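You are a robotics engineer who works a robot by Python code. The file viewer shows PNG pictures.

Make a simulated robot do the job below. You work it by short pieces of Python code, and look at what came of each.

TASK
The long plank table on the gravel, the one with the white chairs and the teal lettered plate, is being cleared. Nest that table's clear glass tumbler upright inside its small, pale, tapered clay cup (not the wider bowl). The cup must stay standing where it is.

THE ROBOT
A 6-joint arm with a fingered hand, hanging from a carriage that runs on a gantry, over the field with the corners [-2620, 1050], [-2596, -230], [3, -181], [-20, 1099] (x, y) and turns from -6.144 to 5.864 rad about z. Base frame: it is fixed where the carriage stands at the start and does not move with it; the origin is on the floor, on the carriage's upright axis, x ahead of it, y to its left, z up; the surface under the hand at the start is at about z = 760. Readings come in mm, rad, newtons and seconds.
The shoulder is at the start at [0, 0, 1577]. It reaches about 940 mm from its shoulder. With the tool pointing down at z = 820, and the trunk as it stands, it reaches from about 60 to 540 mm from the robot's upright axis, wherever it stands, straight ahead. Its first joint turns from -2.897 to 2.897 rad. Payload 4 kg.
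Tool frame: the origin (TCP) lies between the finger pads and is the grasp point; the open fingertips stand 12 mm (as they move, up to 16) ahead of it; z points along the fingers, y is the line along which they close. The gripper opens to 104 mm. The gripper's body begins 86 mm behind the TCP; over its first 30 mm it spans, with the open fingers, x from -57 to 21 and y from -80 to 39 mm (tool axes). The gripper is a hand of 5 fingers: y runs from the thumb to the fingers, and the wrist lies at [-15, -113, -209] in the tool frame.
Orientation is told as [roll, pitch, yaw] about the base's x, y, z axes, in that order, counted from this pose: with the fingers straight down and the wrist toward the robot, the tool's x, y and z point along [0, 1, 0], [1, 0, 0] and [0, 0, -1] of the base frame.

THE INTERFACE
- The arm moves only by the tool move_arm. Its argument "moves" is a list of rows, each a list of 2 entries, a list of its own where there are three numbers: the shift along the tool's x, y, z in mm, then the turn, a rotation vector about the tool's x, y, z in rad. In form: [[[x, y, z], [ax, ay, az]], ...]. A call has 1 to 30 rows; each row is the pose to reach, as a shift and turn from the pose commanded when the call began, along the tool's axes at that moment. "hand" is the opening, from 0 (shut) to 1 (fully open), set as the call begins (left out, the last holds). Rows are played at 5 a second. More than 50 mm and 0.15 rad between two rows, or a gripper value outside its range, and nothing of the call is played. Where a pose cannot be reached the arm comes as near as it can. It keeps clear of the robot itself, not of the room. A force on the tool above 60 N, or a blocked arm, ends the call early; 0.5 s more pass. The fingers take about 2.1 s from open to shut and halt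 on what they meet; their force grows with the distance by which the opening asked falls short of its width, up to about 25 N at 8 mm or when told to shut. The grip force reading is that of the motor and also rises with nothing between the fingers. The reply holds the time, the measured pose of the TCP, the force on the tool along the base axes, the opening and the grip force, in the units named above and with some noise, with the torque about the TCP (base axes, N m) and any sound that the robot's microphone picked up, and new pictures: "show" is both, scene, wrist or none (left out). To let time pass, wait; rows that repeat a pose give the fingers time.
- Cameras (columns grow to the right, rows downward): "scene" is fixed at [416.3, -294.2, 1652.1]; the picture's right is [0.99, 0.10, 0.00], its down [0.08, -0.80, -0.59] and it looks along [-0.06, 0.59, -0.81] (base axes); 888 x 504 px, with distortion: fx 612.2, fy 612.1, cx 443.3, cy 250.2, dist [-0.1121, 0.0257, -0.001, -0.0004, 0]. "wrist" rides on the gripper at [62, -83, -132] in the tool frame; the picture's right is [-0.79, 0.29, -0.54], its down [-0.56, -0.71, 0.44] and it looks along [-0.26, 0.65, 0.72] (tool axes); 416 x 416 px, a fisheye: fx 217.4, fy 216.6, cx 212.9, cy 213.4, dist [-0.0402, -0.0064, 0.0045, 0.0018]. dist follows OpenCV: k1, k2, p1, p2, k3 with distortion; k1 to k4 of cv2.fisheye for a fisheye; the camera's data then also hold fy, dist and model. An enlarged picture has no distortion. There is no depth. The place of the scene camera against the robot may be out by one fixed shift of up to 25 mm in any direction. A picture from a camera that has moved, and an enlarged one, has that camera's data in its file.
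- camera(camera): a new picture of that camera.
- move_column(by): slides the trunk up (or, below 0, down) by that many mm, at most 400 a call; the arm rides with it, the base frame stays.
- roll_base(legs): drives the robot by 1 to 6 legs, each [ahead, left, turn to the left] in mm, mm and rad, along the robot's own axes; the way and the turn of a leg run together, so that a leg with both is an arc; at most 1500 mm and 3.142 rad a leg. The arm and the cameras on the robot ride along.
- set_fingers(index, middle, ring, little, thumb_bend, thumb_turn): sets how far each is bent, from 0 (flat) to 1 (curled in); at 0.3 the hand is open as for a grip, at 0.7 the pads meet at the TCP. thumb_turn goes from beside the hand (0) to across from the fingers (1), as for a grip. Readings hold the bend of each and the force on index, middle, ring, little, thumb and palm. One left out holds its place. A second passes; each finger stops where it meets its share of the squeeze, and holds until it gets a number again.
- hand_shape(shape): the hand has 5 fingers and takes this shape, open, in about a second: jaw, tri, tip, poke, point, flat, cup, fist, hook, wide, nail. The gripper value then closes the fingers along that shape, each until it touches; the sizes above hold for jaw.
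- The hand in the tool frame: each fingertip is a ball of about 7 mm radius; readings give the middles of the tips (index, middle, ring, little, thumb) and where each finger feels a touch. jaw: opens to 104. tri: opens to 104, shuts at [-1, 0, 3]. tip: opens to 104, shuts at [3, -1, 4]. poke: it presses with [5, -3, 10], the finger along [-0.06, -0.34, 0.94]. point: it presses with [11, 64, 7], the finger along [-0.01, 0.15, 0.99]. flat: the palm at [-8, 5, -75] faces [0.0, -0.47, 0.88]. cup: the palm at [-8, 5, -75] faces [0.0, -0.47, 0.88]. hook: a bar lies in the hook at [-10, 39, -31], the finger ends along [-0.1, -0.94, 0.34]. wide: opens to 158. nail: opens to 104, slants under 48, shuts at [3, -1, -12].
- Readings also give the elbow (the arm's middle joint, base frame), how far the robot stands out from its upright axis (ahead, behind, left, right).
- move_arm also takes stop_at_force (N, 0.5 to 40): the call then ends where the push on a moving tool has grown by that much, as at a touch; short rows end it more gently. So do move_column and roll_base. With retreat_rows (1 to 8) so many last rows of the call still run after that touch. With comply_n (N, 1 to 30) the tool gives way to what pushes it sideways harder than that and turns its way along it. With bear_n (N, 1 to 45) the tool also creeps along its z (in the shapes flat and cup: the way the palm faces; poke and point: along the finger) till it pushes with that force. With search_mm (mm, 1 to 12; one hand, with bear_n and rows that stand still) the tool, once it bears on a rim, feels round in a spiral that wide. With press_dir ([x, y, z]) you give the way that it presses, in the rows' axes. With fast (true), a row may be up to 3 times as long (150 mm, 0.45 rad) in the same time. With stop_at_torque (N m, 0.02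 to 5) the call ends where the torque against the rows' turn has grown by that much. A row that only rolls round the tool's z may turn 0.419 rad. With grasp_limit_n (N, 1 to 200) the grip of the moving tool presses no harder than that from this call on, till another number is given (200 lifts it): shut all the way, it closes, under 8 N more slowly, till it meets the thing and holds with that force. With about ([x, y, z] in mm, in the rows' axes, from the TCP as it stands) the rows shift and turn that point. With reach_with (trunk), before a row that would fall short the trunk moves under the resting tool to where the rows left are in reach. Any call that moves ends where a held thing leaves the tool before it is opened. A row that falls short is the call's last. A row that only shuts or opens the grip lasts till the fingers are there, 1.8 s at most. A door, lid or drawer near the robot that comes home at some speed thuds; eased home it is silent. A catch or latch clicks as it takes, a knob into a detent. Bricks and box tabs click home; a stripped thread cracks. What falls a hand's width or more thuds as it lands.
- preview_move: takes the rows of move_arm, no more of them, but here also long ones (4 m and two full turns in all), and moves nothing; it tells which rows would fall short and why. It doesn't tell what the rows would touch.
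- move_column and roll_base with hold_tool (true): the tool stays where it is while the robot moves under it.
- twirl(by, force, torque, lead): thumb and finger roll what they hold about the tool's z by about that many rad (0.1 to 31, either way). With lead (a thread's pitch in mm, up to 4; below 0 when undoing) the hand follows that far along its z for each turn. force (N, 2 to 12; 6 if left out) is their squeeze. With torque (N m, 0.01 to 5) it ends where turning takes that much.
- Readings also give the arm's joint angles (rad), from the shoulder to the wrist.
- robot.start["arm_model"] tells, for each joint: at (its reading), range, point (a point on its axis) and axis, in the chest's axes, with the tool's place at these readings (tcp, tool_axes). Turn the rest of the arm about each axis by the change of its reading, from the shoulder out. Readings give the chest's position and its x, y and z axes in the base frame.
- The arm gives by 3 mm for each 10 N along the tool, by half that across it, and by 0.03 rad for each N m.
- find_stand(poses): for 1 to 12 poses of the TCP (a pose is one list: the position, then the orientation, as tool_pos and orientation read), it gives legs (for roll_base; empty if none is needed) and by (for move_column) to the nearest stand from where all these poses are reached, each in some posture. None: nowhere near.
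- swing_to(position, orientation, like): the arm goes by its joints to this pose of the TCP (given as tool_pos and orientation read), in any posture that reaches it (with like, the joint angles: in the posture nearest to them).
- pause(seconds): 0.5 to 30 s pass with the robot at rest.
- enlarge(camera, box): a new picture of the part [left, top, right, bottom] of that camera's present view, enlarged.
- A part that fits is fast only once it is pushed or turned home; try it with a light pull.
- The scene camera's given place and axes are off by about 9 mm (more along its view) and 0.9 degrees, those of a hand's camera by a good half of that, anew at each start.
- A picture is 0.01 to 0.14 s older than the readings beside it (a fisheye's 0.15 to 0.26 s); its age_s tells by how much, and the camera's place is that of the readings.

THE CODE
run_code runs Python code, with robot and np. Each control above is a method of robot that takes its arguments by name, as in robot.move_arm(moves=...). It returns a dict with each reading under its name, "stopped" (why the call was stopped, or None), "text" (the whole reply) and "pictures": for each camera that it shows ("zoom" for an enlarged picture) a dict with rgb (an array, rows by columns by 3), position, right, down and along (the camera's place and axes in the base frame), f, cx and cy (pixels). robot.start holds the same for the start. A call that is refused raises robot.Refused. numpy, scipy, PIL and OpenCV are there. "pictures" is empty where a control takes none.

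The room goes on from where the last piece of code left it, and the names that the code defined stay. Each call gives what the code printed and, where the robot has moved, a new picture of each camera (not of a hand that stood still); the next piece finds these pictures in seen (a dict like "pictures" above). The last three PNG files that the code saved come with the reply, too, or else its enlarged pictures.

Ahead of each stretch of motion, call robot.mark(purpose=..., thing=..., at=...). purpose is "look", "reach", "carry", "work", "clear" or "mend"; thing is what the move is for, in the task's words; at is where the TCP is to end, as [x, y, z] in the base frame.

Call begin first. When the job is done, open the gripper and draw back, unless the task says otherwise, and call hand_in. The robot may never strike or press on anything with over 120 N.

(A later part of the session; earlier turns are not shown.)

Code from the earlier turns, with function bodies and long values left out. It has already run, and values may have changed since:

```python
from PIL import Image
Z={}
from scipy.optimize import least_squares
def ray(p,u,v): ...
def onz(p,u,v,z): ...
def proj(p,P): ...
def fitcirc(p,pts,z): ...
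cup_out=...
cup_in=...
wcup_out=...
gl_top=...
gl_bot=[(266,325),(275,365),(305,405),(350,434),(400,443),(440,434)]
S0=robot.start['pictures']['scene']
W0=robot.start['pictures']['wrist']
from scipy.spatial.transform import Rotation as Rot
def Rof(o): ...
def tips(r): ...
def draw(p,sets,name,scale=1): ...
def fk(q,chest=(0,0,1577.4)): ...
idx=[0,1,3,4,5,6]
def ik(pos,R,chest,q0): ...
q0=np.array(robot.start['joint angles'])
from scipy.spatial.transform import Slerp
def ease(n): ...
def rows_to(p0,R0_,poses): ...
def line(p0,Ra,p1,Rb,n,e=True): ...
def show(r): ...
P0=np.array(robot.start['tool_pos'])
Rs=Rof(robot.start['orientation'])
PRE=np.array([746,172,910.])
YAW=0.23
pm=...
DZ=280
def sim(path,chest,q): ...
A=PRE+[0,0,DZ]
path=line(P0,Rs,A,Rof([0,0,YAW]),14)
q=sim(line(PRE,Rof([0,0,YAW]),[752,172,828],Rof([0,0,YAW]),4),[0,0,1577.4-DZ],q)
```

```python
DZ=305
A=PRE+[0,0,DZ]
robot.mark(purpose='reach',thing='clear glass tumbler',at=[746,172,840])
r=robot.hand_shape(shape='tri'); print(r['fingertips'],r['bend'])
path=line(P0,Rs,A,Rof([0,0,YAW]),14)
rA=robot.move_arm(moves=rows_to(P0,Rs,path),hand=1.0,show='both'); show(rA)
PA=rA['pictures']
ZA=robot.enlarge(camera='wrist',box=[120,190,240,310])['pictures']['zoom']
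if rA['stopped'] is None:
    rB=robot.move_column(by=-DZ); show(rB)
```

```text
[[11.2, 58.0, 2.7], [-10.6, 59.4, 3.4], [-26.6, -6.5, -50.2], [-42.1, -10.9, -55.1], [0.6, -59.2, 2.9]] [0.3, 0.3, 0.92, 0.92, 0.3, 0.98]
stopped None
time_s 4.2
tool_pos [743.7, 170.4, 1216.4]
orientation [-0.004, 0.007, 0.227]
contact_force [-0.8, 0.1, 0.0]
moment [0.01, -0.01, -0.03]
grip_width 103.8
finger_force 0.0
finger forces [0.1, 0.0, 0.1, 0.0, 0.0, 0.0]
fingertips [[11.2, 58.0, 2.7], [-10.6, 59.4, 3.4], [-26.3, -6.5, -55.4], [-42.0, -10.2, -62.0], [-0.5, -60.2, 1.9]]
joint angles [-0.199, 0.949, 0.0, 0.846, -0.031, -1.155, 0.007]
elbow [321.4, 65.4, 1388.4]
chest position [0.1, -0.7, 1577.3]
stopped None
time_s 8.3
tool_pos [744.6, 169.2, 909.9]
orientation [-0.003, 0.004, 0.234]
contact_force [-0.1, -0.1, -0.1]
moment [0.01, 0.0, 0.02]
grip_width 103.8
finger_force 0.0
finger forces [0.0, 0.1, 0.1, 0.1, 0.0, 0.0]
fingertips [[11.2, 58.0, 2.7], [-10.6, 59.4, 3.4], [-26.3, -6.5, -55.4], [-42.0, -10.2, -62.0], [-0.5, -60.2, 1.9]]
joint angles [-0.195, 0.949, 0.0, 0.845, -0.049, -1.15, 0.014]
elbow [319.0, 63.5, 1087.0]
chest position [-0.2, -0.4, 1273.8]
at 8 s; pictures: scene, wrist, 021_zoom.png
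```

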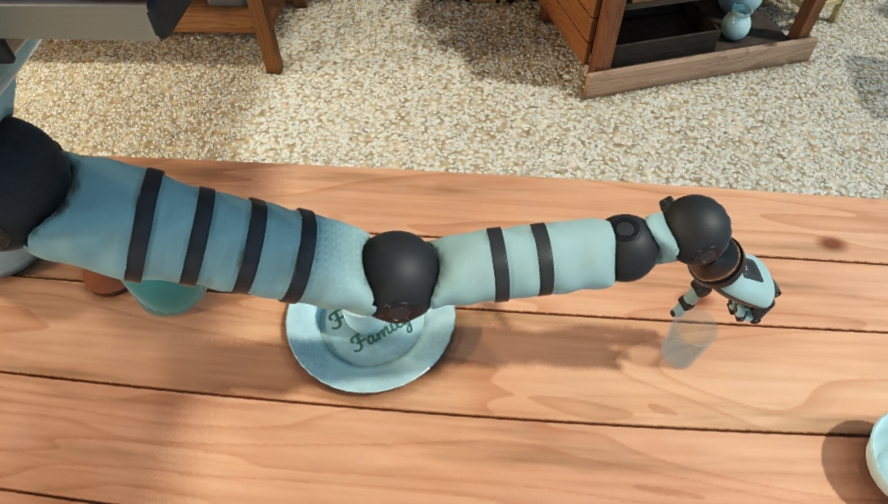

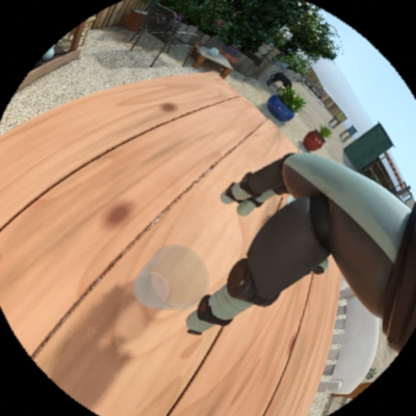

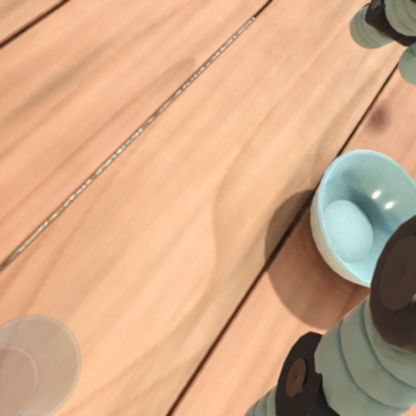

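```python
PB=dict(seen)
Z['wgl']=robot.enlarge(camera='wrist',box=[122,230,222,330])['pictures']['zoom']
Z['hand2']=robot.enlarge(camera='scene',box=[650,270,800,375])['pictures']['zoom']
def up(p,name,s=2):
    Image.fromarray(p['rgb'].astype(np.uint8)).resize((p['rgb'].shape[1]*s,p['rgb'].shape[0]*s),Image.BICUBIC).save(name)
up(Z['wgl'],'a.png')
TB=tips(rB)
draw(Z['hand2'],[(TB,'red',18)],'b.png')
up(PA['wrist'],'c.png')
print({a:(b if a!='rgb' else b.shape) for a,b in Z['wgl'].items()})
print(proj(Z['hand2'],TB))
```

```text
{'position': array([ 651. ,  211.8, 1043.4]), 'right': array([ 0.46, -0.7 ,  0.54]), 'down': array([-0.56, -0.71, -0.43]), 'along': array([ 0.69, -0.1 , -0.72]), 'f': 713.7, 'cx': 373.8, 'cy': -54.9, 'age_s': 0.224, 'rgb': (416, 416, 3)}
[[505.54 171.6 ]
 [539.27 233.25]
 [427.71 203.33]
 [447.11 241.32]
 [152.14 246.18]]
at 8 s; pictures: a.png, b.png, c.png
```

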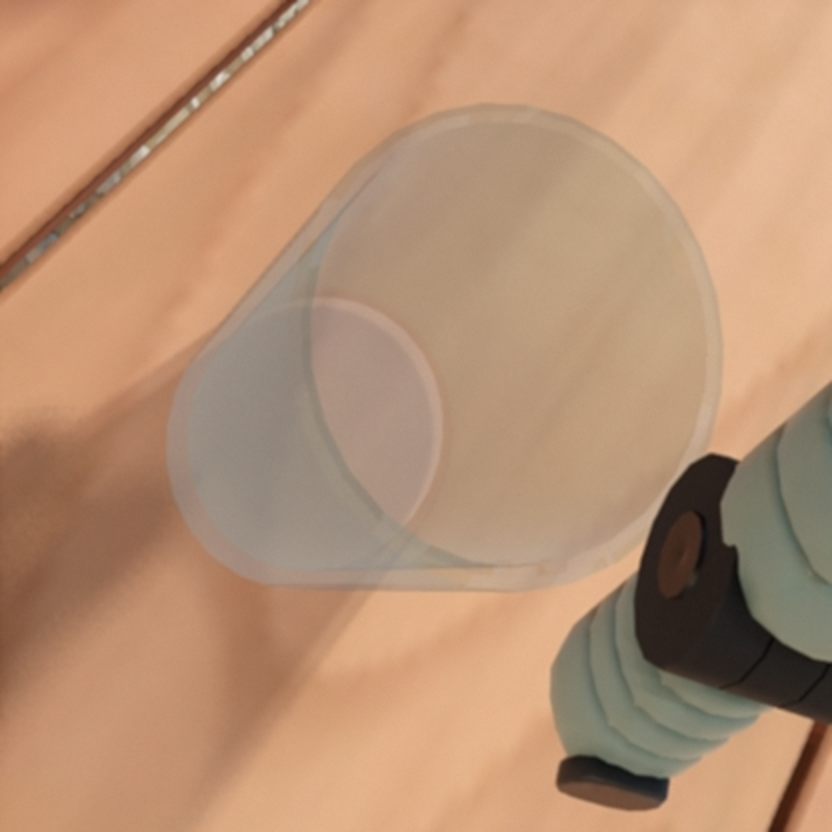

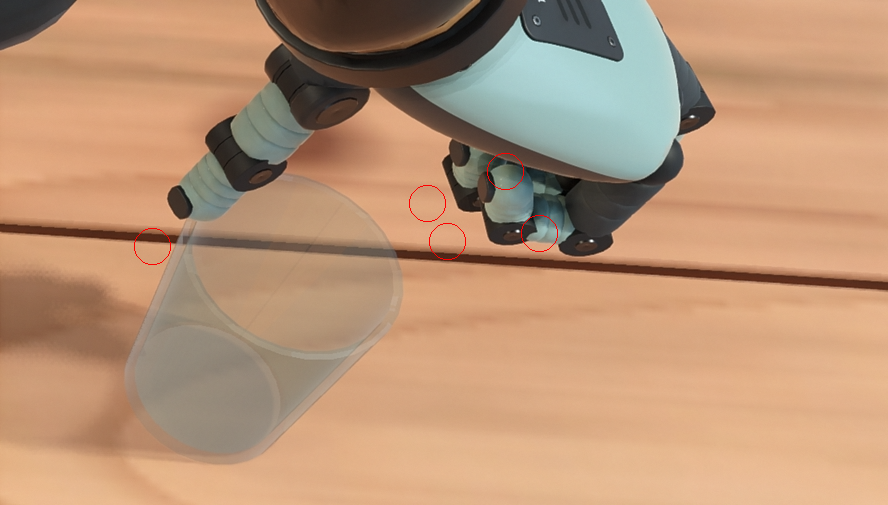

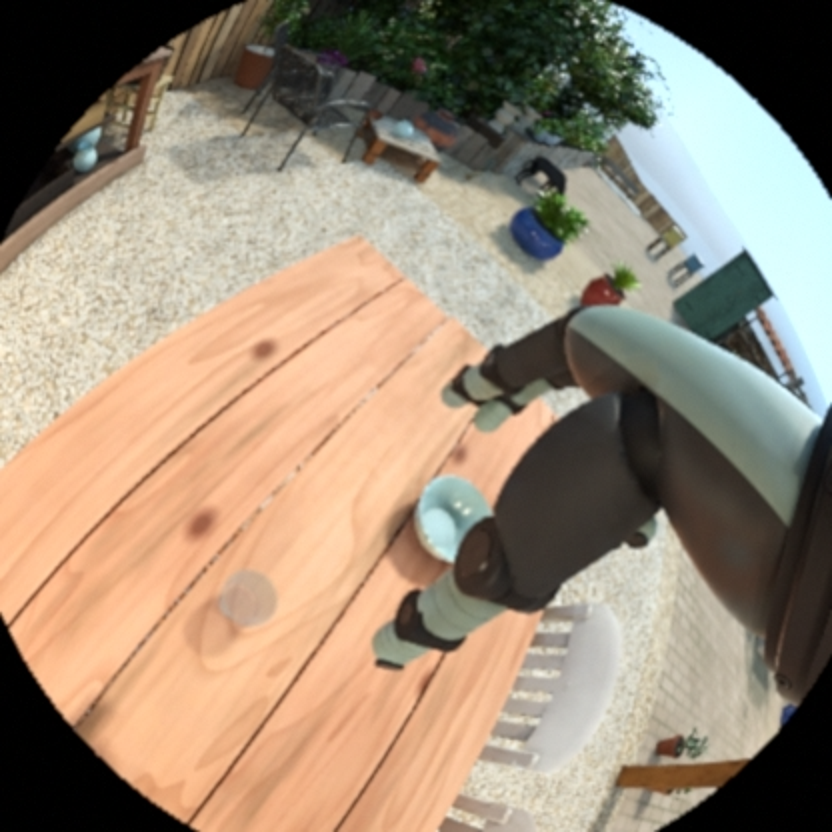

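```python
def blob(p,uv,rad):
    im=p['rgb'].astype(float); g=im[...,1]
    u,v=map(int,uv); sub=g[v-rad:v+rad+1,u-rad:u+rad+1]
    bg=np.percentile(sub,70); w=np.clip(bg-sub-0.45*(bg-sub[rad-2:rad+3,rad-2:rad+3].min()),0,None)
    from scipy import ndimage
    lab,n=ndimage.label(w>0); w=w*(lab==lab[rad,rad])
    cy,cx=ndimage.center_of_mass(w); return (u-rad+cx,v-rad+cy)
K1=[(S0,blob(S0,(694,299),16)),(W0,blob(W0,(232,170),7)),(PA['wrist'],blob(PA['wrist'],(101,262),11)),(PB['wrist'],blob(PB['wrist'],(119,214),20))]
K2=[(S0,blob(S0,(831,243),16)),(W0,blob(W0,(220,112),6)),(PA['wrist'],blob(PA['wrist'],(131,174),8)),(PB['wrist'],blob(PB['wrist'],(169,107),10))]
print([np.round(k[1],1) for k in K1],[np.round(k[1],1) for k in K2])
h=lambda L:[((u+.5)/2-.5,(v+.5)/2-.5) for u,v in L]
wgl_top=h([(400,128),(450,108),(500,104),(560,113),(620,143),(670,190),(703,250),(720,320),(722,380),(712,440),(640,548),(590,575),(540,589)])
wgl_bot=h([(180,385),(167,440),(175,495),(200,542),(240,575),(275,586)])
wgl_inb=h([(310,298),(370,312),(415,352),(441,410),(435,470),(410,520)])
for z in (840,845,850,855): print(z,fitcirc(Z['wgl'],wgl_top,z))
for z in (750,755,760,765): print(z,fitcirc(Z['wgl'],wgl_bot,z))
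def isw(p): return abs(p['position'][2]-1652.1)>0.5 or abs(p['position'][0]-416.3)>0.5
def adj(p,x):
    q=dict(p); C=np.stack([p['right'],p['down'],p['along']],1)
    if isw(p): dt=C@x[6:9]; dr=x[9:12]
    else: dt=x[0:3]; dr=x[3:6]
    C2=C@Rot.from_rotvec(dr).as_matrix()
    q['position']=p['position']+dt; q['right'],q['down'],q['along']=C2.T
    return q
def nrm(p,pts):
    C=np.stack([p['right'],p['down'],p['along']],1)
    return np.array([np.linalg.solve(C,ray(p,u,v)) for u,v in pts])
def cres(p,N,x,c,rad,sig):
    q=adj(p,x); D=N@np.stack([q['right'],q['down'],q['along']],0)
    t=(c[2]-q['position'][2])/D[:,2]; P=q['position']+D*t[:,None]
    return (np.hypot(P[:,0]-c[0],P[:,1]-c[1])-rad)/sig
def pres(p,N,x,P,sig):
    q=adj(p,x); d=N[0]@np.stack([q['right'],q['down'],q['along']],0); v=P-q['position']
    return np.cross(d/np.linalg.norm(d),v)/sig
OB=dict(gt=[(Z['gl2'],gl_top,1.),(Z['wgl'],wgl_top,1.5)],gb=[(Z['gl2'],gl_bot,1.),(Z['wgl'],wgl_bot,1.5)],
        ct=[(Z['cup2'],cup_out,1.),(Z['wcup2'],wcup_out,2.)])
OBn={k:[(p,nrm(p,pts),s) for p,pts,s in v] for k,v in OB.items()}
KN=[[(p,nrm(p,[uv]),s) for (p,uv),s in zip(K,ss)] for K,ss in ((K1,(1.5,4,3,2)),(K2,(2,6,4,3)))]
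NAIL=[(Z['hand'],nrm(Z['hand'],[(174,298)]),robot.start),(Z['hand2'],nrm(Z['hand2'],[(179,202)]),rB),(Z['wgl'],nrm(Z['wgl'],h([(612,785)])),rB)]
def F(x):
    o=[x[0:3]/14,x[3:6]/0.011,x[6:9]/3.,x[9:12]/0.006]
    zt,gx,gy,gh,rb,rt,cx,cy,cz,cr=x[12:22]
    o.append([(zt-760)/5])
    for p,N,s in OBn['gt']: o.append(cres(p,N,x,(gx,gy,zt+gh),rt,s))
    for p,N,s in OBn['gb']: o.append(cres(p,N,x,(gx,gy,zt+1),rb,s))
    for p,N,s in OBn['ct']: o.append(cres(p,N,x,(cx,cy,cz),cr,s))
    for i,K in enumerate(KN):
        for p,N,s in K: o.append(pres(p,N,x,np.r_[x[22+2*i:24+2*i],zt],s))
    o.append((x[26:29]-[0,-7,-4])/[2,2,4])
    for p,N,r in NAIL:
        P=np.array(r['tool_pos'])+Rof(r['orientation'])@(np.array(r['fingertips'][4])+x[26:29])
        o.append(pres(p,N,x,P,1.5))
    return np.concatenate(o)
x0=np.r_[np.zeros(12),760,746,172,90,28,34,240,175,845,39,800,260,1100,420,0,-7,-4]
sol=least_squares(F,x0); X=sol.x
sd=np.sqrt(np.diag(np.linalg.inv(sol.jac.T@sol.jac)))
print(2*sol.cost,len(sol.fun))
print('scene',X[:3],X[3:6]*57.3,'wrist',X[6:9],X[9:12]*57.3)
for n,v,s in zip('zt gx gy gh rb rt cx cy cz cr'.split(),X[12:22],sd[12:22]): print(n,round(v,1),round(s,1))
print(X[26:29])
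```

```text
[array([694.6, 299.3]), array([232.4, 169.6]), array([100.1, 261.9]), array([117.6, 214.5])] [array([831.4, 243.6]), array([219.7, 112.2]), array([131.5, 174.5]), array([168.1, 107. ])]
840 (array([747.2, 165.8,  35.9]), np.float64(0.21))
845 (array([744.9, 166.9,  35.1]), np.float64(0.2))
850 (array([742.5, 168. ,  34.2]), np.float64(0.2))
855 (array([740.1, 169.2,  33.3]), np.float64(0.19))
750 (array([744.8, 166.7,  27.7]), np.float64(0.07))
755 (array([743.2, 167.5,  27.2]), np.float64(0.07))
760 (array([741.6, 168.3,  26.8]), np.float64(0.07))
765 (array([740. , 169. ,  26.3]), np.float64(0.06))
14.77114066501004 120
scene [ -5.81  -1.59 -12.99] [-0.14 -0.04  0.62] wrist [-2.84  1.32 -3.32] [-0.12  0.03  0.04]
zt 760.7 2.9
gx 736.7 2.0
gy 169.7 1.9
gh 92.2 2.0
rb 26.7 0.9
rt 33.5 0.3
cx 237.4 2.1
cy 182.1 2.3
cz 849.6 2.8
cr 38.1 0.3
[-1.24 -5.01 -4.16]
at 8 s; pictures: none, as the robot has not moved
```

```python
zt,gx,gy,gh,rb,rt,cx,cy,cz,cr=X[12:22]
pc=adj(Z['cup2'],X)
def prof(p,pts,zs):
    for z in zs:
        P=np.array([onz(p,u,v,z) for u,v in pts]); print(z,np.hypot(P[:,0]-cx,P[:,1]-cy).round(1), fitcirc(p,pts,z))
print('inner rim');prof(pc,cup_in[::3],[cz])
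print('floor far edge');prof(pc,[(405,295),(416,285),(432,276),(470,268),(495,271),(515,278)],[770,775,780,785,790])
print('outer bottom');prof(pc,[(385,412),(420,436),(460,443),(500,436),(535,416),(555,395)],[765,770,775,780,785])
def circ(c,r,n=90):
    a=np.linspace(0,2*np.pi,n); return np.c_[c[0]+r*np.cos(a),c[1]+r*np.sin(a),np.full(n,c[2])]
im=Z['cup2']['rgb'].astype(float)
g=np.clip(((im/255)**0.6)*255,0,255)
Image.fromarray(g[30:470,230:650].astype(np.uint8)).resize((840,880),Image.BICUBIC).save('a.png')
draw(pc,[(circ((cx,cy,cz),cr),'red',1),(circ((cx,cy,810),37),'yellow',1),(circ((cx,cy,772),26),'blue',1),(circ((cx,cy,778),22),'green',1)],'b.png')
draw(adj(Z['wcup2'],X),[(circ((cx,cy,cz),cr),'red',1),(circ((cx,cy,810),37),'yellow',1),(circ((cx,cy,772),26),'blue',1),(circ((cx,cy,778),22),'green',1)],'c.png',2)
```

```text
inner rim
849.6332835740701 [33.3 34.2 33.5 34.2 33.4 33.4] (array([237.6, 182.3,  33.7]), np.float64(0.31))
floor far edge
770 [25.3 25.8 26.  25.8 25.2 24.9] (array([235.8, 185.7,  22. ]), np.float64(0.1))
775 [22.7 23.  23.  22.7 22.5 22.5] (array([236.8, 182.9,  21.9]), np.float64(0.1))
780 [20.2 20.2 20.  19.7 19.8 20.4] (array([237.9, 180.1,  21.8]), np.float64(0.1))
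785 [18.  17.6 17.1 16.8 17.3 18.5] (array([238.9, 177.4,  21.6]), np.float64(0.1))
790 [16.  15.1 14.2 13.8 15.  16.9] (array([239.9, 174.6,  21.5]), np.float64(0.1))
outer bottom
765 [25.7 24.4 23.4 23.2 23.5 24.3] (array([235.8, 185.4,  26.9]), np.float64(0.05))
770 [26.7 26.4 26.1 25.9 25.8 26. ] (array([236.8, 182.6,  26.7]), np.float64(0.05))
775 [27.9 28.6 28.8 28.7 28.2 27.9] (array([237.8, 179.9,  26.6]), np.float64(0.05))
780 [29.3 30.9 31.5 31.4 30.7 30. ] (array([238.8, 177.1,  26.4]), np.float64(0.05))
785 [31.  33.2 34.2 34.2 33.3 32.2] (array([239.8, 174.4,  26.2]), np.float64(0.05))
at 8 s; pictures: a.png, b.png, c.png
```

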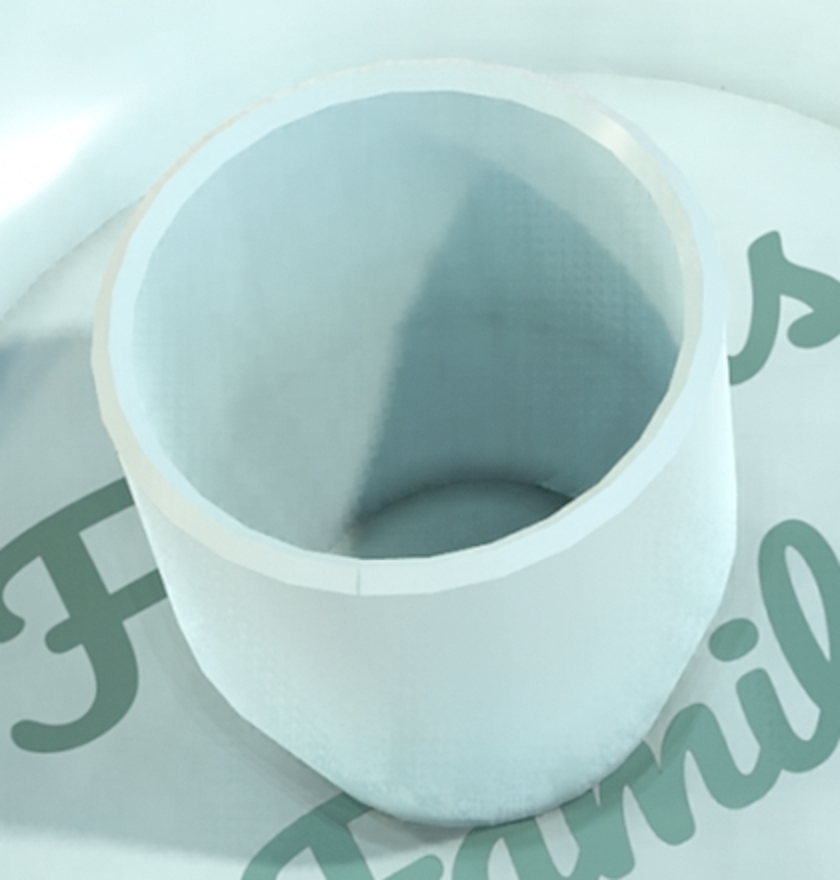

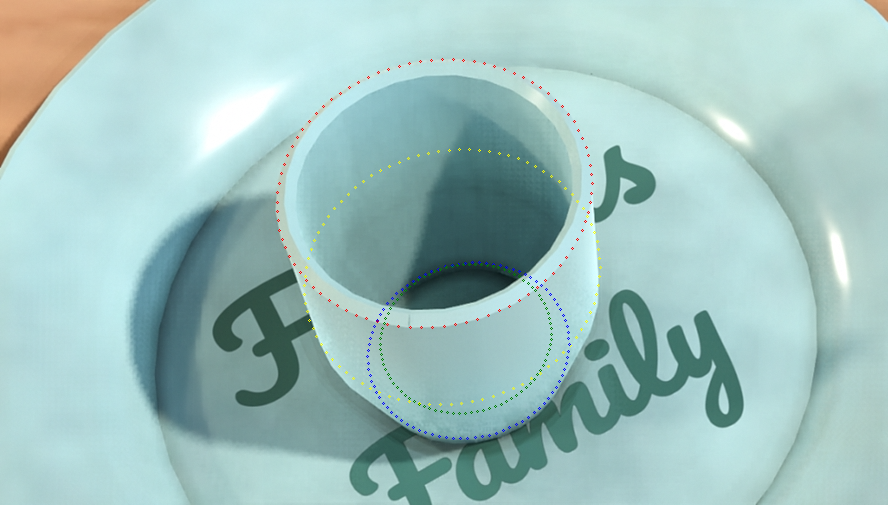

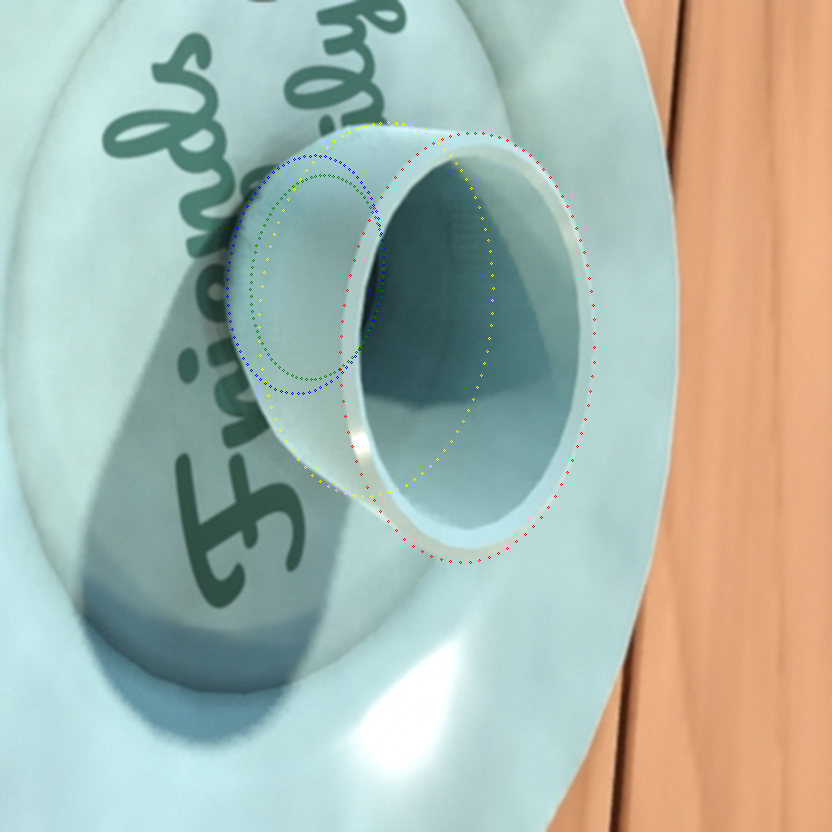

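```python
cur=rB
def pose(r): return np.array(r['tool_pos']),Rof(r['orientation'])
p,R=pose(cur); G=np.array([gx,gy,845.]); RG=Rof([0,0,0.23])
path=[(np.r_[p[:2]+(G[:2]-p[:2])*a,p[2]+(G[2]-p[2])*b],RG) for a,b in ((.4,.15),(.85,.42),(1,.7),(1,.9),(1,1))]
robot.mark(purpose='reach',thing='clear glass tumbler',at=G.round(0).tolist())
rC=robot.move_arm(moves=rows_to(p,R,path)); show(rC)
Z['wg2']=robot.enlarge(camera='wrist',box=[140,170,290,350])['pictures']['zoom']
Z['sg2']=robot.enlarge(camera='scene',box=[640,275,780,380])['pictures']['zoom']
cs=[(circ((gx,gy,zt+gh),rt,40),'red',1),(circ((gx,gy,zt),rb,40),'blue',1),(tips(rC)[[0,1,4]],'green',12)]
draw(adj(Z['wg2'],X),cs,'a.png',2); draw(adj(Z['sg2'],X),cs,'b.png')
```

```text
stopped None
time_s 9.7
tool_pos [737.8, 172.0, 846.9]
orientation [0.001, -0.004, 0.226]
contact_force [0.4, -0.6, 0.1]
moment [0.04, 0.01, 0.0]
grip_width 103.8
finger_force 0.1
finger forces [0.0, 0.0, 0.1, 0.0, 0.2, 0.1]
fingertips [[11.2, 58.0, 2.7], [-10.6, 59.4, 3.4], [-26.3, -6.5, -55.4], [-42.0, -10.2, -62.0], [0.4, -59.1, 0.6]]
joint angles [-0.201, 0.895, 0.0, 0.752, -0.033, -0.998, 0.009]
elbow [307.3, 62.9, 1067.6]
chest position [0.0, -0.4, 1273.8]
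at 10 s; pictures: scene, wrist, a.png, b.png
```

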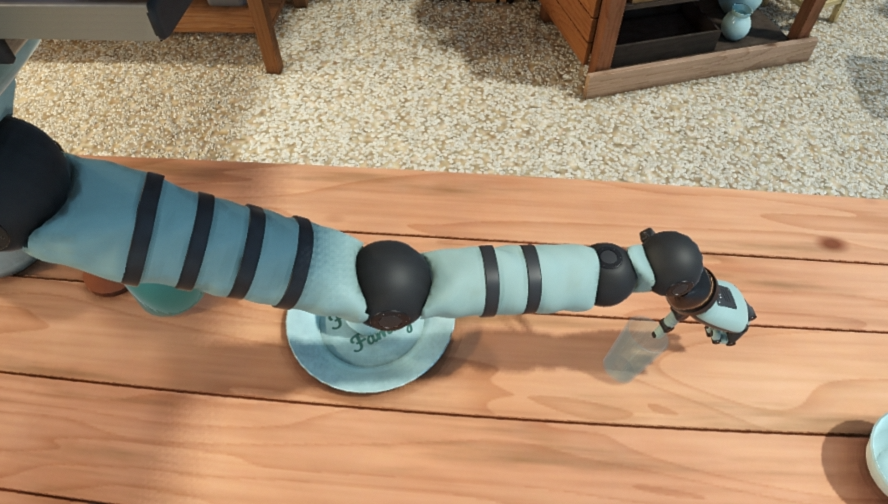

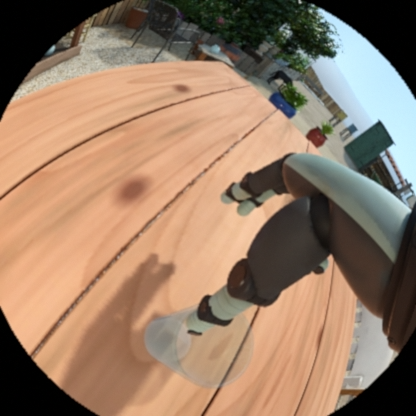

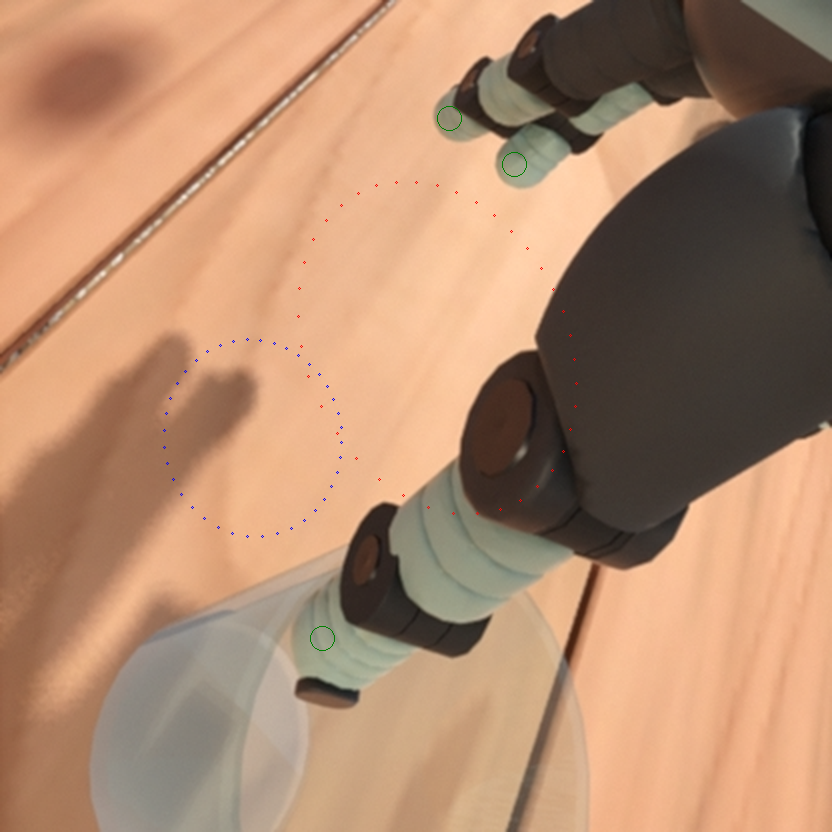

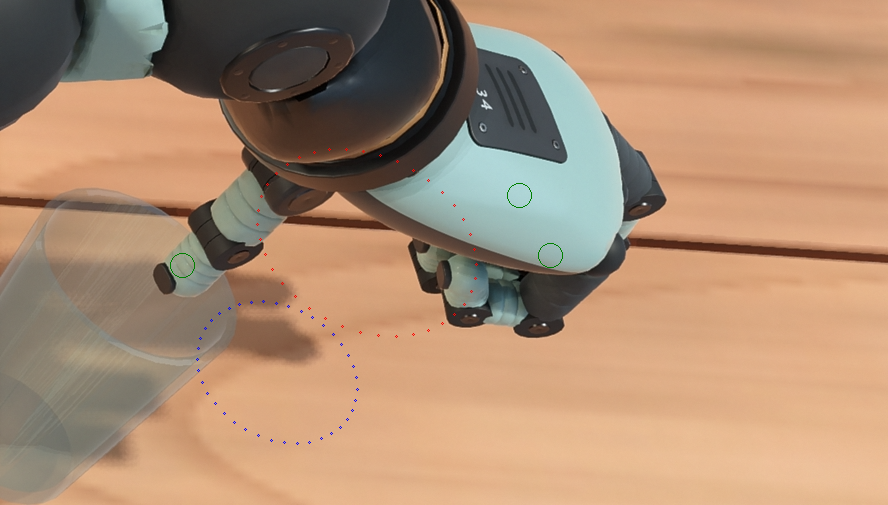

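```python
print(rC['text'])
PC=dict(seen)
Z['sg3']=robot.enlarge(camera='scene',box=[595,305,685,392])['pictures']['zoom']
Z['wg3']=robot.enlarge(camera='wrist',box=[135,285,265,405])['pictures']['zoom']
up(Z['wg3'],'a.png'); up(Z['sg3'],'b.png',1)
print(tips(rC))
```

```text
time_s: 9.7
tool_pos: [737.8, 172.0, 846.9]
orientation: [0.001, -0.004, 0.226]
contact_force: [0.4, -0.6, 0.1]
moment: [0.04, 0.01, 0.0]
grip_width: 103.8
finger_force: 0.1
shape: tri
bend: [0.3, 0.3, 0.95, 0.96, 0.3, 0.98]
finger forces: [0.0, 0.0, 0.1, 0.0, 0.2, 0.1]
fingertips: [[11.2, 58.0, 2.7], [-10.6, 59.4, 3.4], [-26.3, -6.5, -55.4], [-42.0, -10.2, -62.0], [0.4, -59.1, 0.6]]
joint angles: [-0.201, 0.895, 0.0, 0.752, -0.033, -0.998, 0.009]
elbow: [307.3, 62.9, 1067.6]
joints allow a turn about the tool's z of: [0.524, -0.349]
trunk travel left (down, up): [-223.0, 375.0]
robot x, y, heading: [1.0, -0.2, -0.0]
stands out: [815.0, 94.0, 226.0, 94.0]
chest position: [0.0, -0.4, 1273.8]
chest axes: [[1.0, 0.0, 0.0], [0.0, 1.0, 0.0001], [0.0, -0.0001, 1.0]]
[[791.82 195.92 844.44]
 [798.08 174.99 843.73]
 [737.16 144.81 902.25]
 [737.04 128.67 908.82]
 [680.12 159.15 846.06]]
at 10 s; pictures: a.png, b.png
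```

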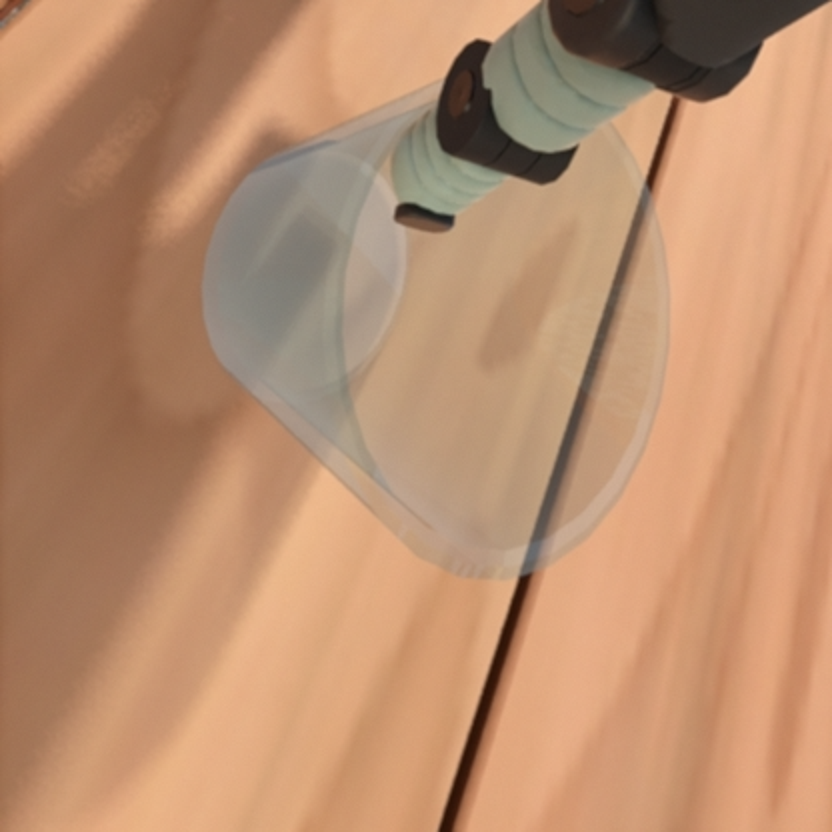

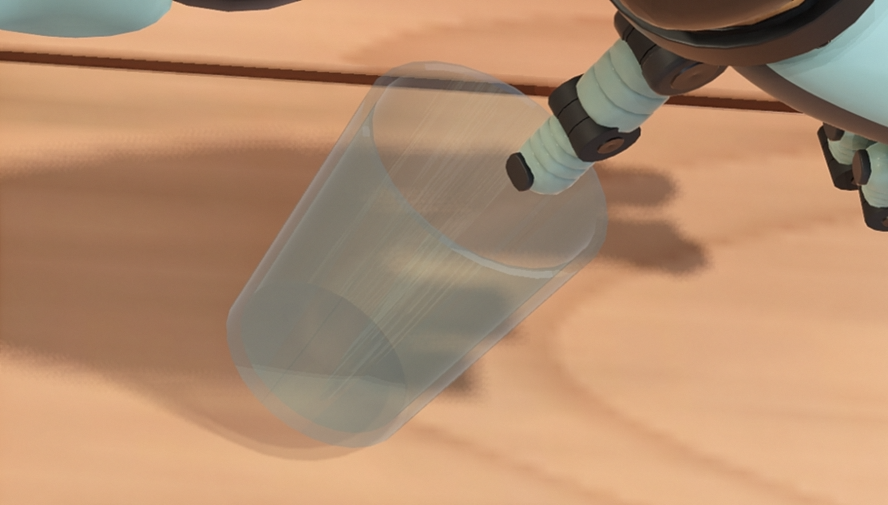

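```python
def axis(a,b):
    v=np.array([a,b,1.]); return v/np.linalg.norm(v)
def ring(c,ax,r,n=60):
    e1=np.cross(ax,[0,1,0]); e1/=np.linalg.norm(e1); e2=np.cross(ax,e1); a=np.linspace(0,2*np.pi,n)
    return c+r*(np.outer(np.cos(a),e1)+np.outer(np.sin(a),e2))
def rres(p,pts,c,ax,r):
    o=[]
    for u,v in pts:
        d=ray(p,u,v); t=(c-p['position'])@ax/(d@ax); o.append(np.linalg.norm(p['position']+t*d-c)-r)
    return np.array(o)
def fitgl(obs,x0):
    def f(x):
        ax=axis(*x[3:5]); o=[]
        for p,top,bot in obs:
            if top: o.append(rres(p,top,x[:3]+ax*gh,ax,rt))
            if bot: o.append(rres(p,bot,x[:3]+ax*1,ax,rb))
        return np.concatenate(o)
    s=least_squares(f,x0); ax=axis(*s.x[3:5])
    print('bottom',s.x[:3],'top',s.x[:3]+ax*gh,'tilt deg',np.degrees(np.arccos(ax[2])).round(1),'toward',np.degrees(np.arctan2(ax[1],ax[0])).round(0),'rms',np.std(s.fun).round(2),'lowest z',ring(s.x[:3],ax,rb)[:,2].min().round(1))
    return s.x[:3],ax
s_top=[(375,85),(395,67),(430,62),(470,68),(520,90),(595,175),(607,215),(600,250),(575,272),(540,277),(490,268),(450,246)]
s_bot=[(228,320),(232,355),(255,395),(295,428),(335,445),(370,446)]
w_top=h([(610,125),(645,185),(665,255),(670,320),(662,400),(635,480),(595,540),(545,572),(495,579),(450,572)])
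w_bot=h([(250,175),(218,220),(203,280),(210,335),(235,378)])
ps,pw=adj(Z['sg3'],X),adj(Z['wg3'],X)
b,ax=fitgl([(ps,s_top,s_bot),(pw,w_top,w_bot)],[650,140,765,0,0])
fitgl([(ps,s_top,s_bot)],[650,140,765,0,0]);fitgl([(pw,w_top,w_bot)],[650,140,765,0,0])
cs=[(ring(b+ax*gh,ax,rt),'red',1),(ring(b,ax,rb),'blue',1),(tips(rC)[[4]],'green',12)]
draw(pw,cs,'a.png',2); draw(ps,cs,'b.png')
th=tips(rC)[4]-b; print('thumb along',th@ax,'radial',np.linalg.norm(th-ax*(th@ax)),th-ax*(th@ax))
RR=ring(b+ax*gh,ax,rt,360); i=np.argmin(np.linalg.norm(RR-tips(rC)[4],axis=1)); print('nearest rim',RR[i],RR[:,2].min(),RR[:,2].max())
```

```text
bottom [650.43 129.7  769.46] top [665.4  147.81 858.64] tilt deg 14.8 toward 50.0 rms 6.88 lowest z 762.7
bottom [637.66 133.05 768.89] top [662.13 149.1  856.34] tilt deg 18.5 toward 33.0 rms 0.28 lowest z 760.4
bottom [675.09 134.79 755.6 ] top [675.86 132.01 847.78] tilt deg 1.8 toward -75.0 rms 0.18 lowest z 754.8
thumb along 84.67909384497514 radial 21.123941651998038 [15.94 12.82 -5.28]
nearest rim [690.56 168.32 850.25] 850.0925251564838 867.1833331980042
at 10 s; pictures: a.png, b.png
```

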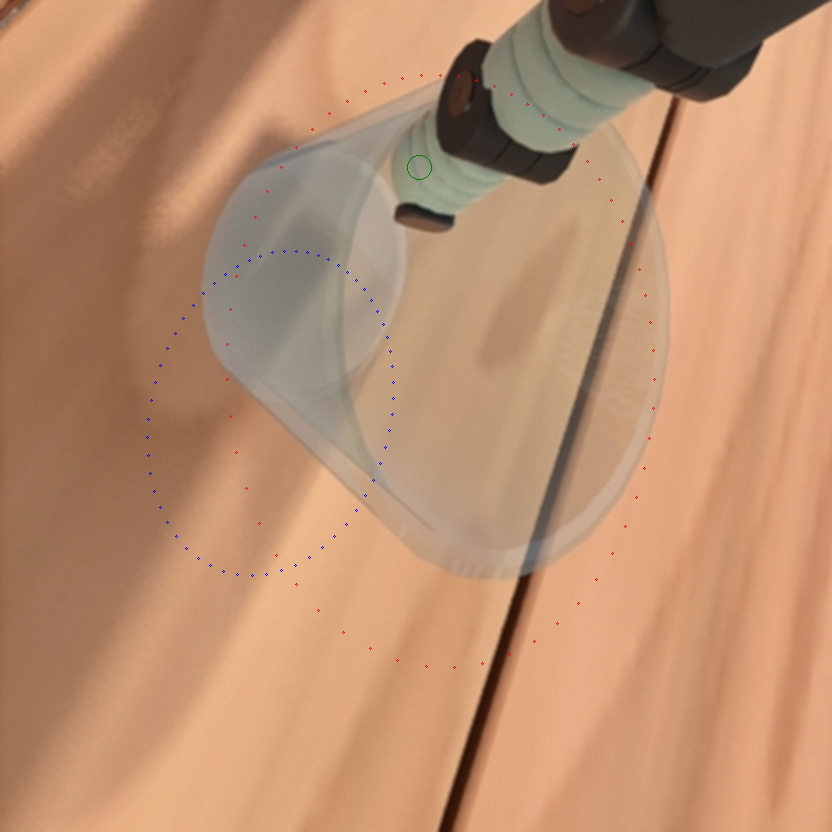

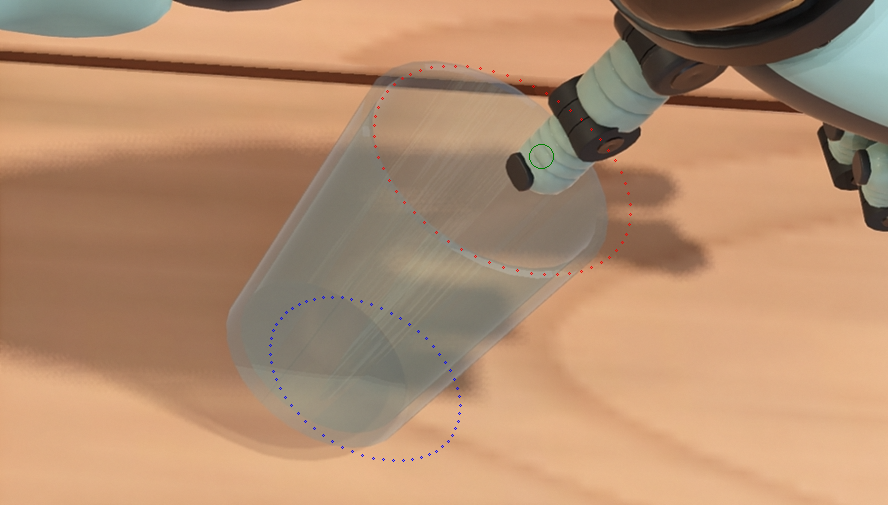

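```python
r1=robot.camera(camera='scene'); print(r1['text'], r1['pictures']['scene']['age_s'])
r2=robot.camera(camera='wrist'); print(r2['text'])
Z['sg4']=robot.enlarge(camera='scene',box=[570,295,700,400])['pictures']['zoom']
Z['wg4']=robot.enlarge(camera='wrist',box=[120,275,270,415])['pictures']['zoom']
up(Z['wg4'],'a.png'); up(Z['sg4'],'b.png',1)
```

```text
taken 0.08
taken
at 10 s; pictures: a.png, b.png
```

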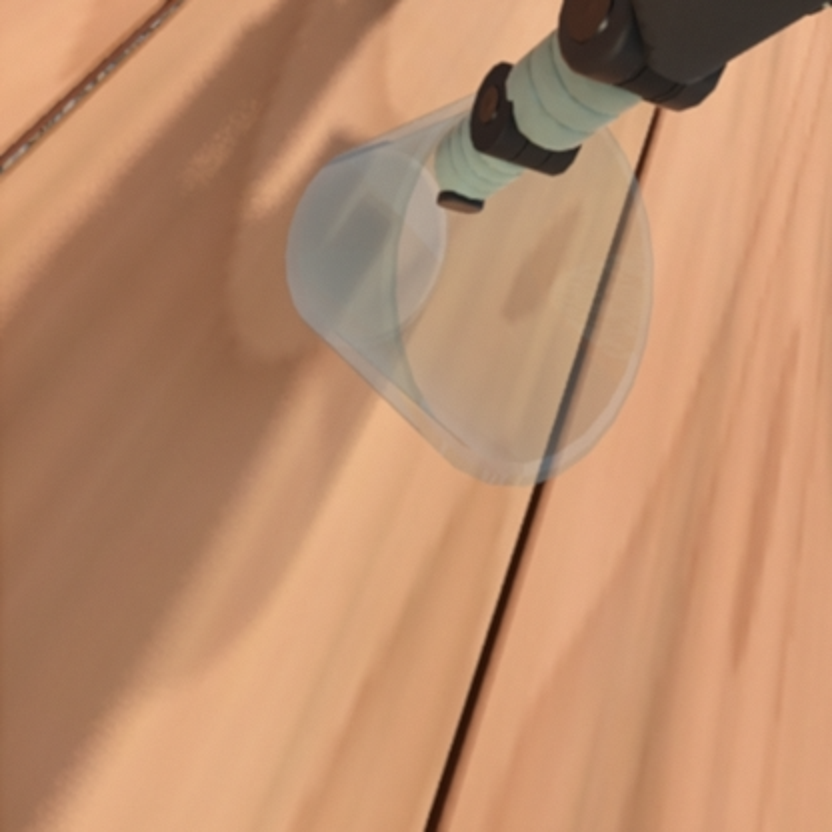

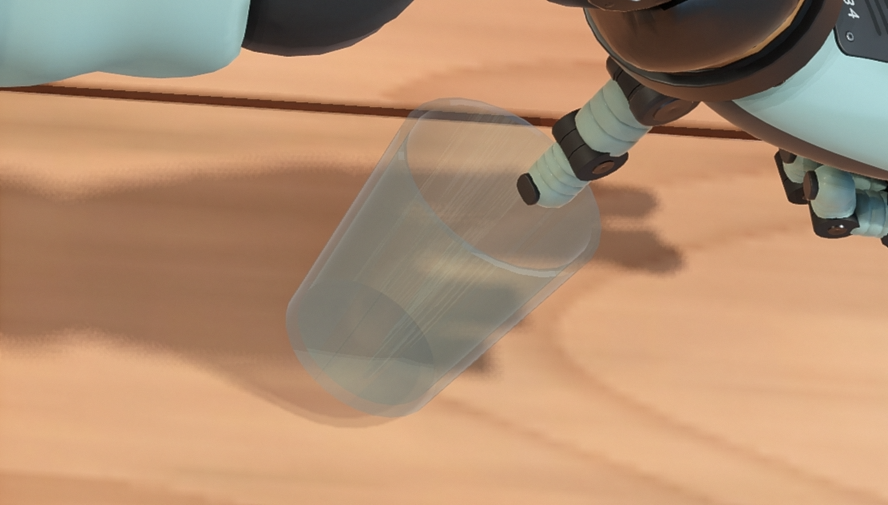

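```python
p,R=pose(rC)
offs=[(-7,-4.5,3),(-15,-9.5,7),(-23,-14.5,12),(-28,-18,22),(-34,-21,38),(-40,-24,52)]
robot.mark(purpose='mend',thing='clear glass tumbler',at=(p+offs[-1]).round(0).tolist())
rD=robot.move_arm(moves=rows_to(p,R,[(p+np.array(o),R) for o in offs])); show(rD)
Z['sg5']=robot.enlarge(camera='scene',box=[540,290,700,410])['pictures']['zoom']
Z['wg5']=robot.enlarge(camera='wrist',box=[100,265,260,415])['pictures']['zoom']
up(Z['wg5'],'a.png'); up(Z['sg5'],'b.png',1)
```

```text
stopped None
time_s 11.3
tool_pos [696.2, 147.0, 897.1]
orientation [0.001, -0.004, 0.226]
contact_force [0.0, 0.5, 0.2]
moment [0.0, 0.01, -0.01]
grip_width 103.8
finger_force 0.0
finger forces [0.0, 0.1, 0.1, 0.0, 0.1, 0.0]
fingertips [[11.2, 58.0, 2.7], [-10.6, 59.4, 3.4], [-26.3, -6.5, -55.4], [-42.0, -10.2, -62.0], [0.0, -60.1, 2.0]]
joint angles [-0.159, 0.747, 0.0, 1.197, -0.157, -1.292, 0.098]
elbow [278.4, 46.6, 1024.4]
chest position [-0.2, -0.3, 1273.7]
at 11 s; pictures: scene, wrist, a.png, b.png
```

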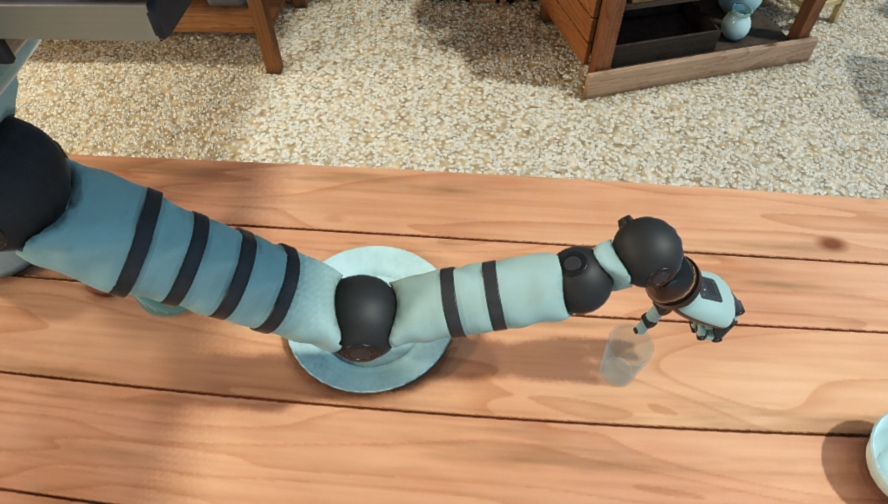

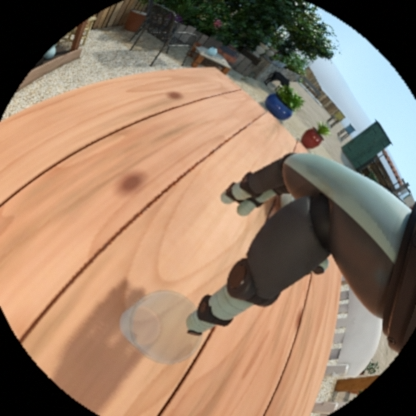

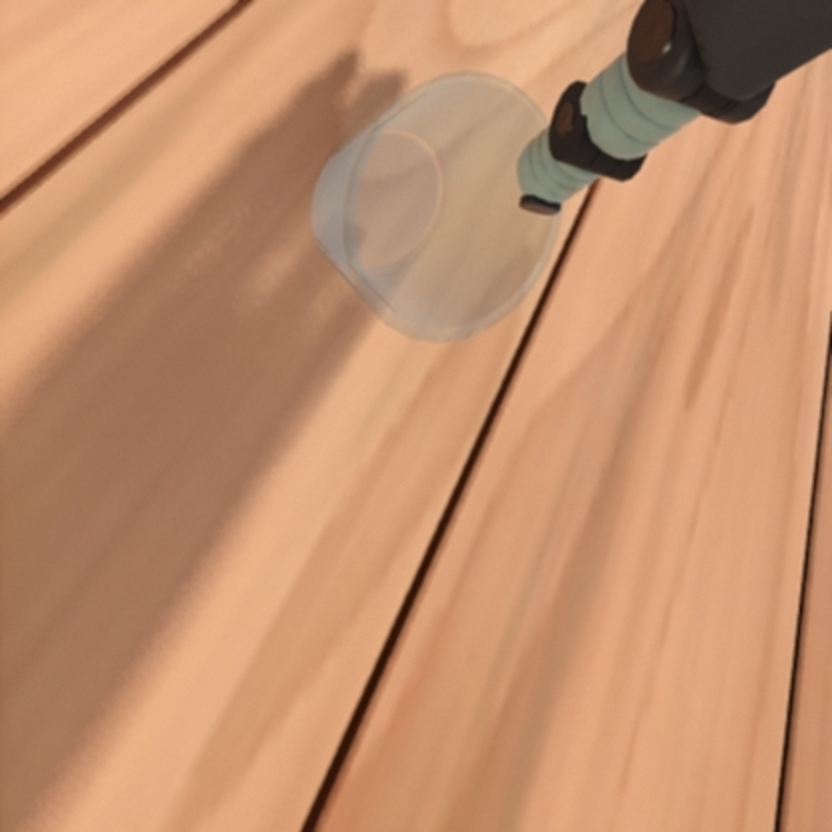

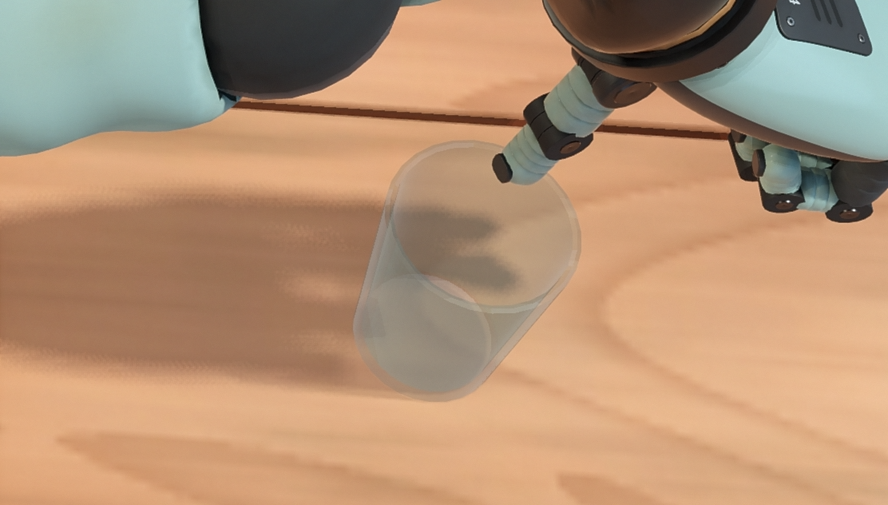

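```python
s_top5=[(388,192),(402,165),(430,147),(465,140),(565,190),(577,218),(581,245),(573,275),(550,298),(520,310),(495,312)]
s_bot5=[(354,325),(360,352),(380,380),(410,397),(440,402),(465,396)]
w_top5=h([(420,88),(445,75),(470,71),(500,77),(530,97),(548,120),(558,235),(545,272),(515,308),(480,333),(445,342),(415,337)])
w_bot5=h([(335,153),(318,180),(311,208),(316,238)])
ps,pw=adj(Z['sg5'],X),adj(Z['wg5'],X)
b,ax=fitgl([(ps,s_top5,s_bot5),(pw,w_top5,w_bot5)],[640,130,761,0,0])
fitgl([(ps,s_top5,s_bot5)],[640,130,761,0,0]);fitgl([(pw,w_top5,w_bot5)],[640,130,761,0,0])
print(fitcirc(ps,s_top5,zt+gh),fitcirc(ps,s_bot5,zt+1),fitcirc(pw,w_top5,zt+gh),fitcirc(pw,w_bot5,zt+1))
cs=[(ring(b+ax*gh,ax,rt),'red',1),(ring(b,ax,rb),'blue',1),(tips(rD)[[4]],'green',12)]
draw(pw,cs,'a.png',2); draw(ps,cs,'b.png')
```

```text
bottom [635.86 132.74 760.6 ] top [636.65 132.17 852.81] tilt deg 0.6 toward -36.0 rms 0.45 lowest z 760.3
bottom [635.53 129.3  765.92] top [635.08 129.35 858.14] tilt deg 0.3 toward 173.0 rms 0.16 lowest z 765.8
bottom [635.01 133.71 762.53] top [636.01 132.93 854.75] tilt deg 0.8 toward -38.0 rms 0.22 lowest z 762.2
(array([636.6, 132.2,  33.8]), np.float64(0.2)) (array([636.7, 131.8,  26.7]), np.float64(0.09)) (array([636.3, 132.5,  33.9]), np.float64(0.25)) (array([634.2, 135. ,  25. ]), np.float64(0.05))
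at 11 s; pictures: a.png, b.png
```

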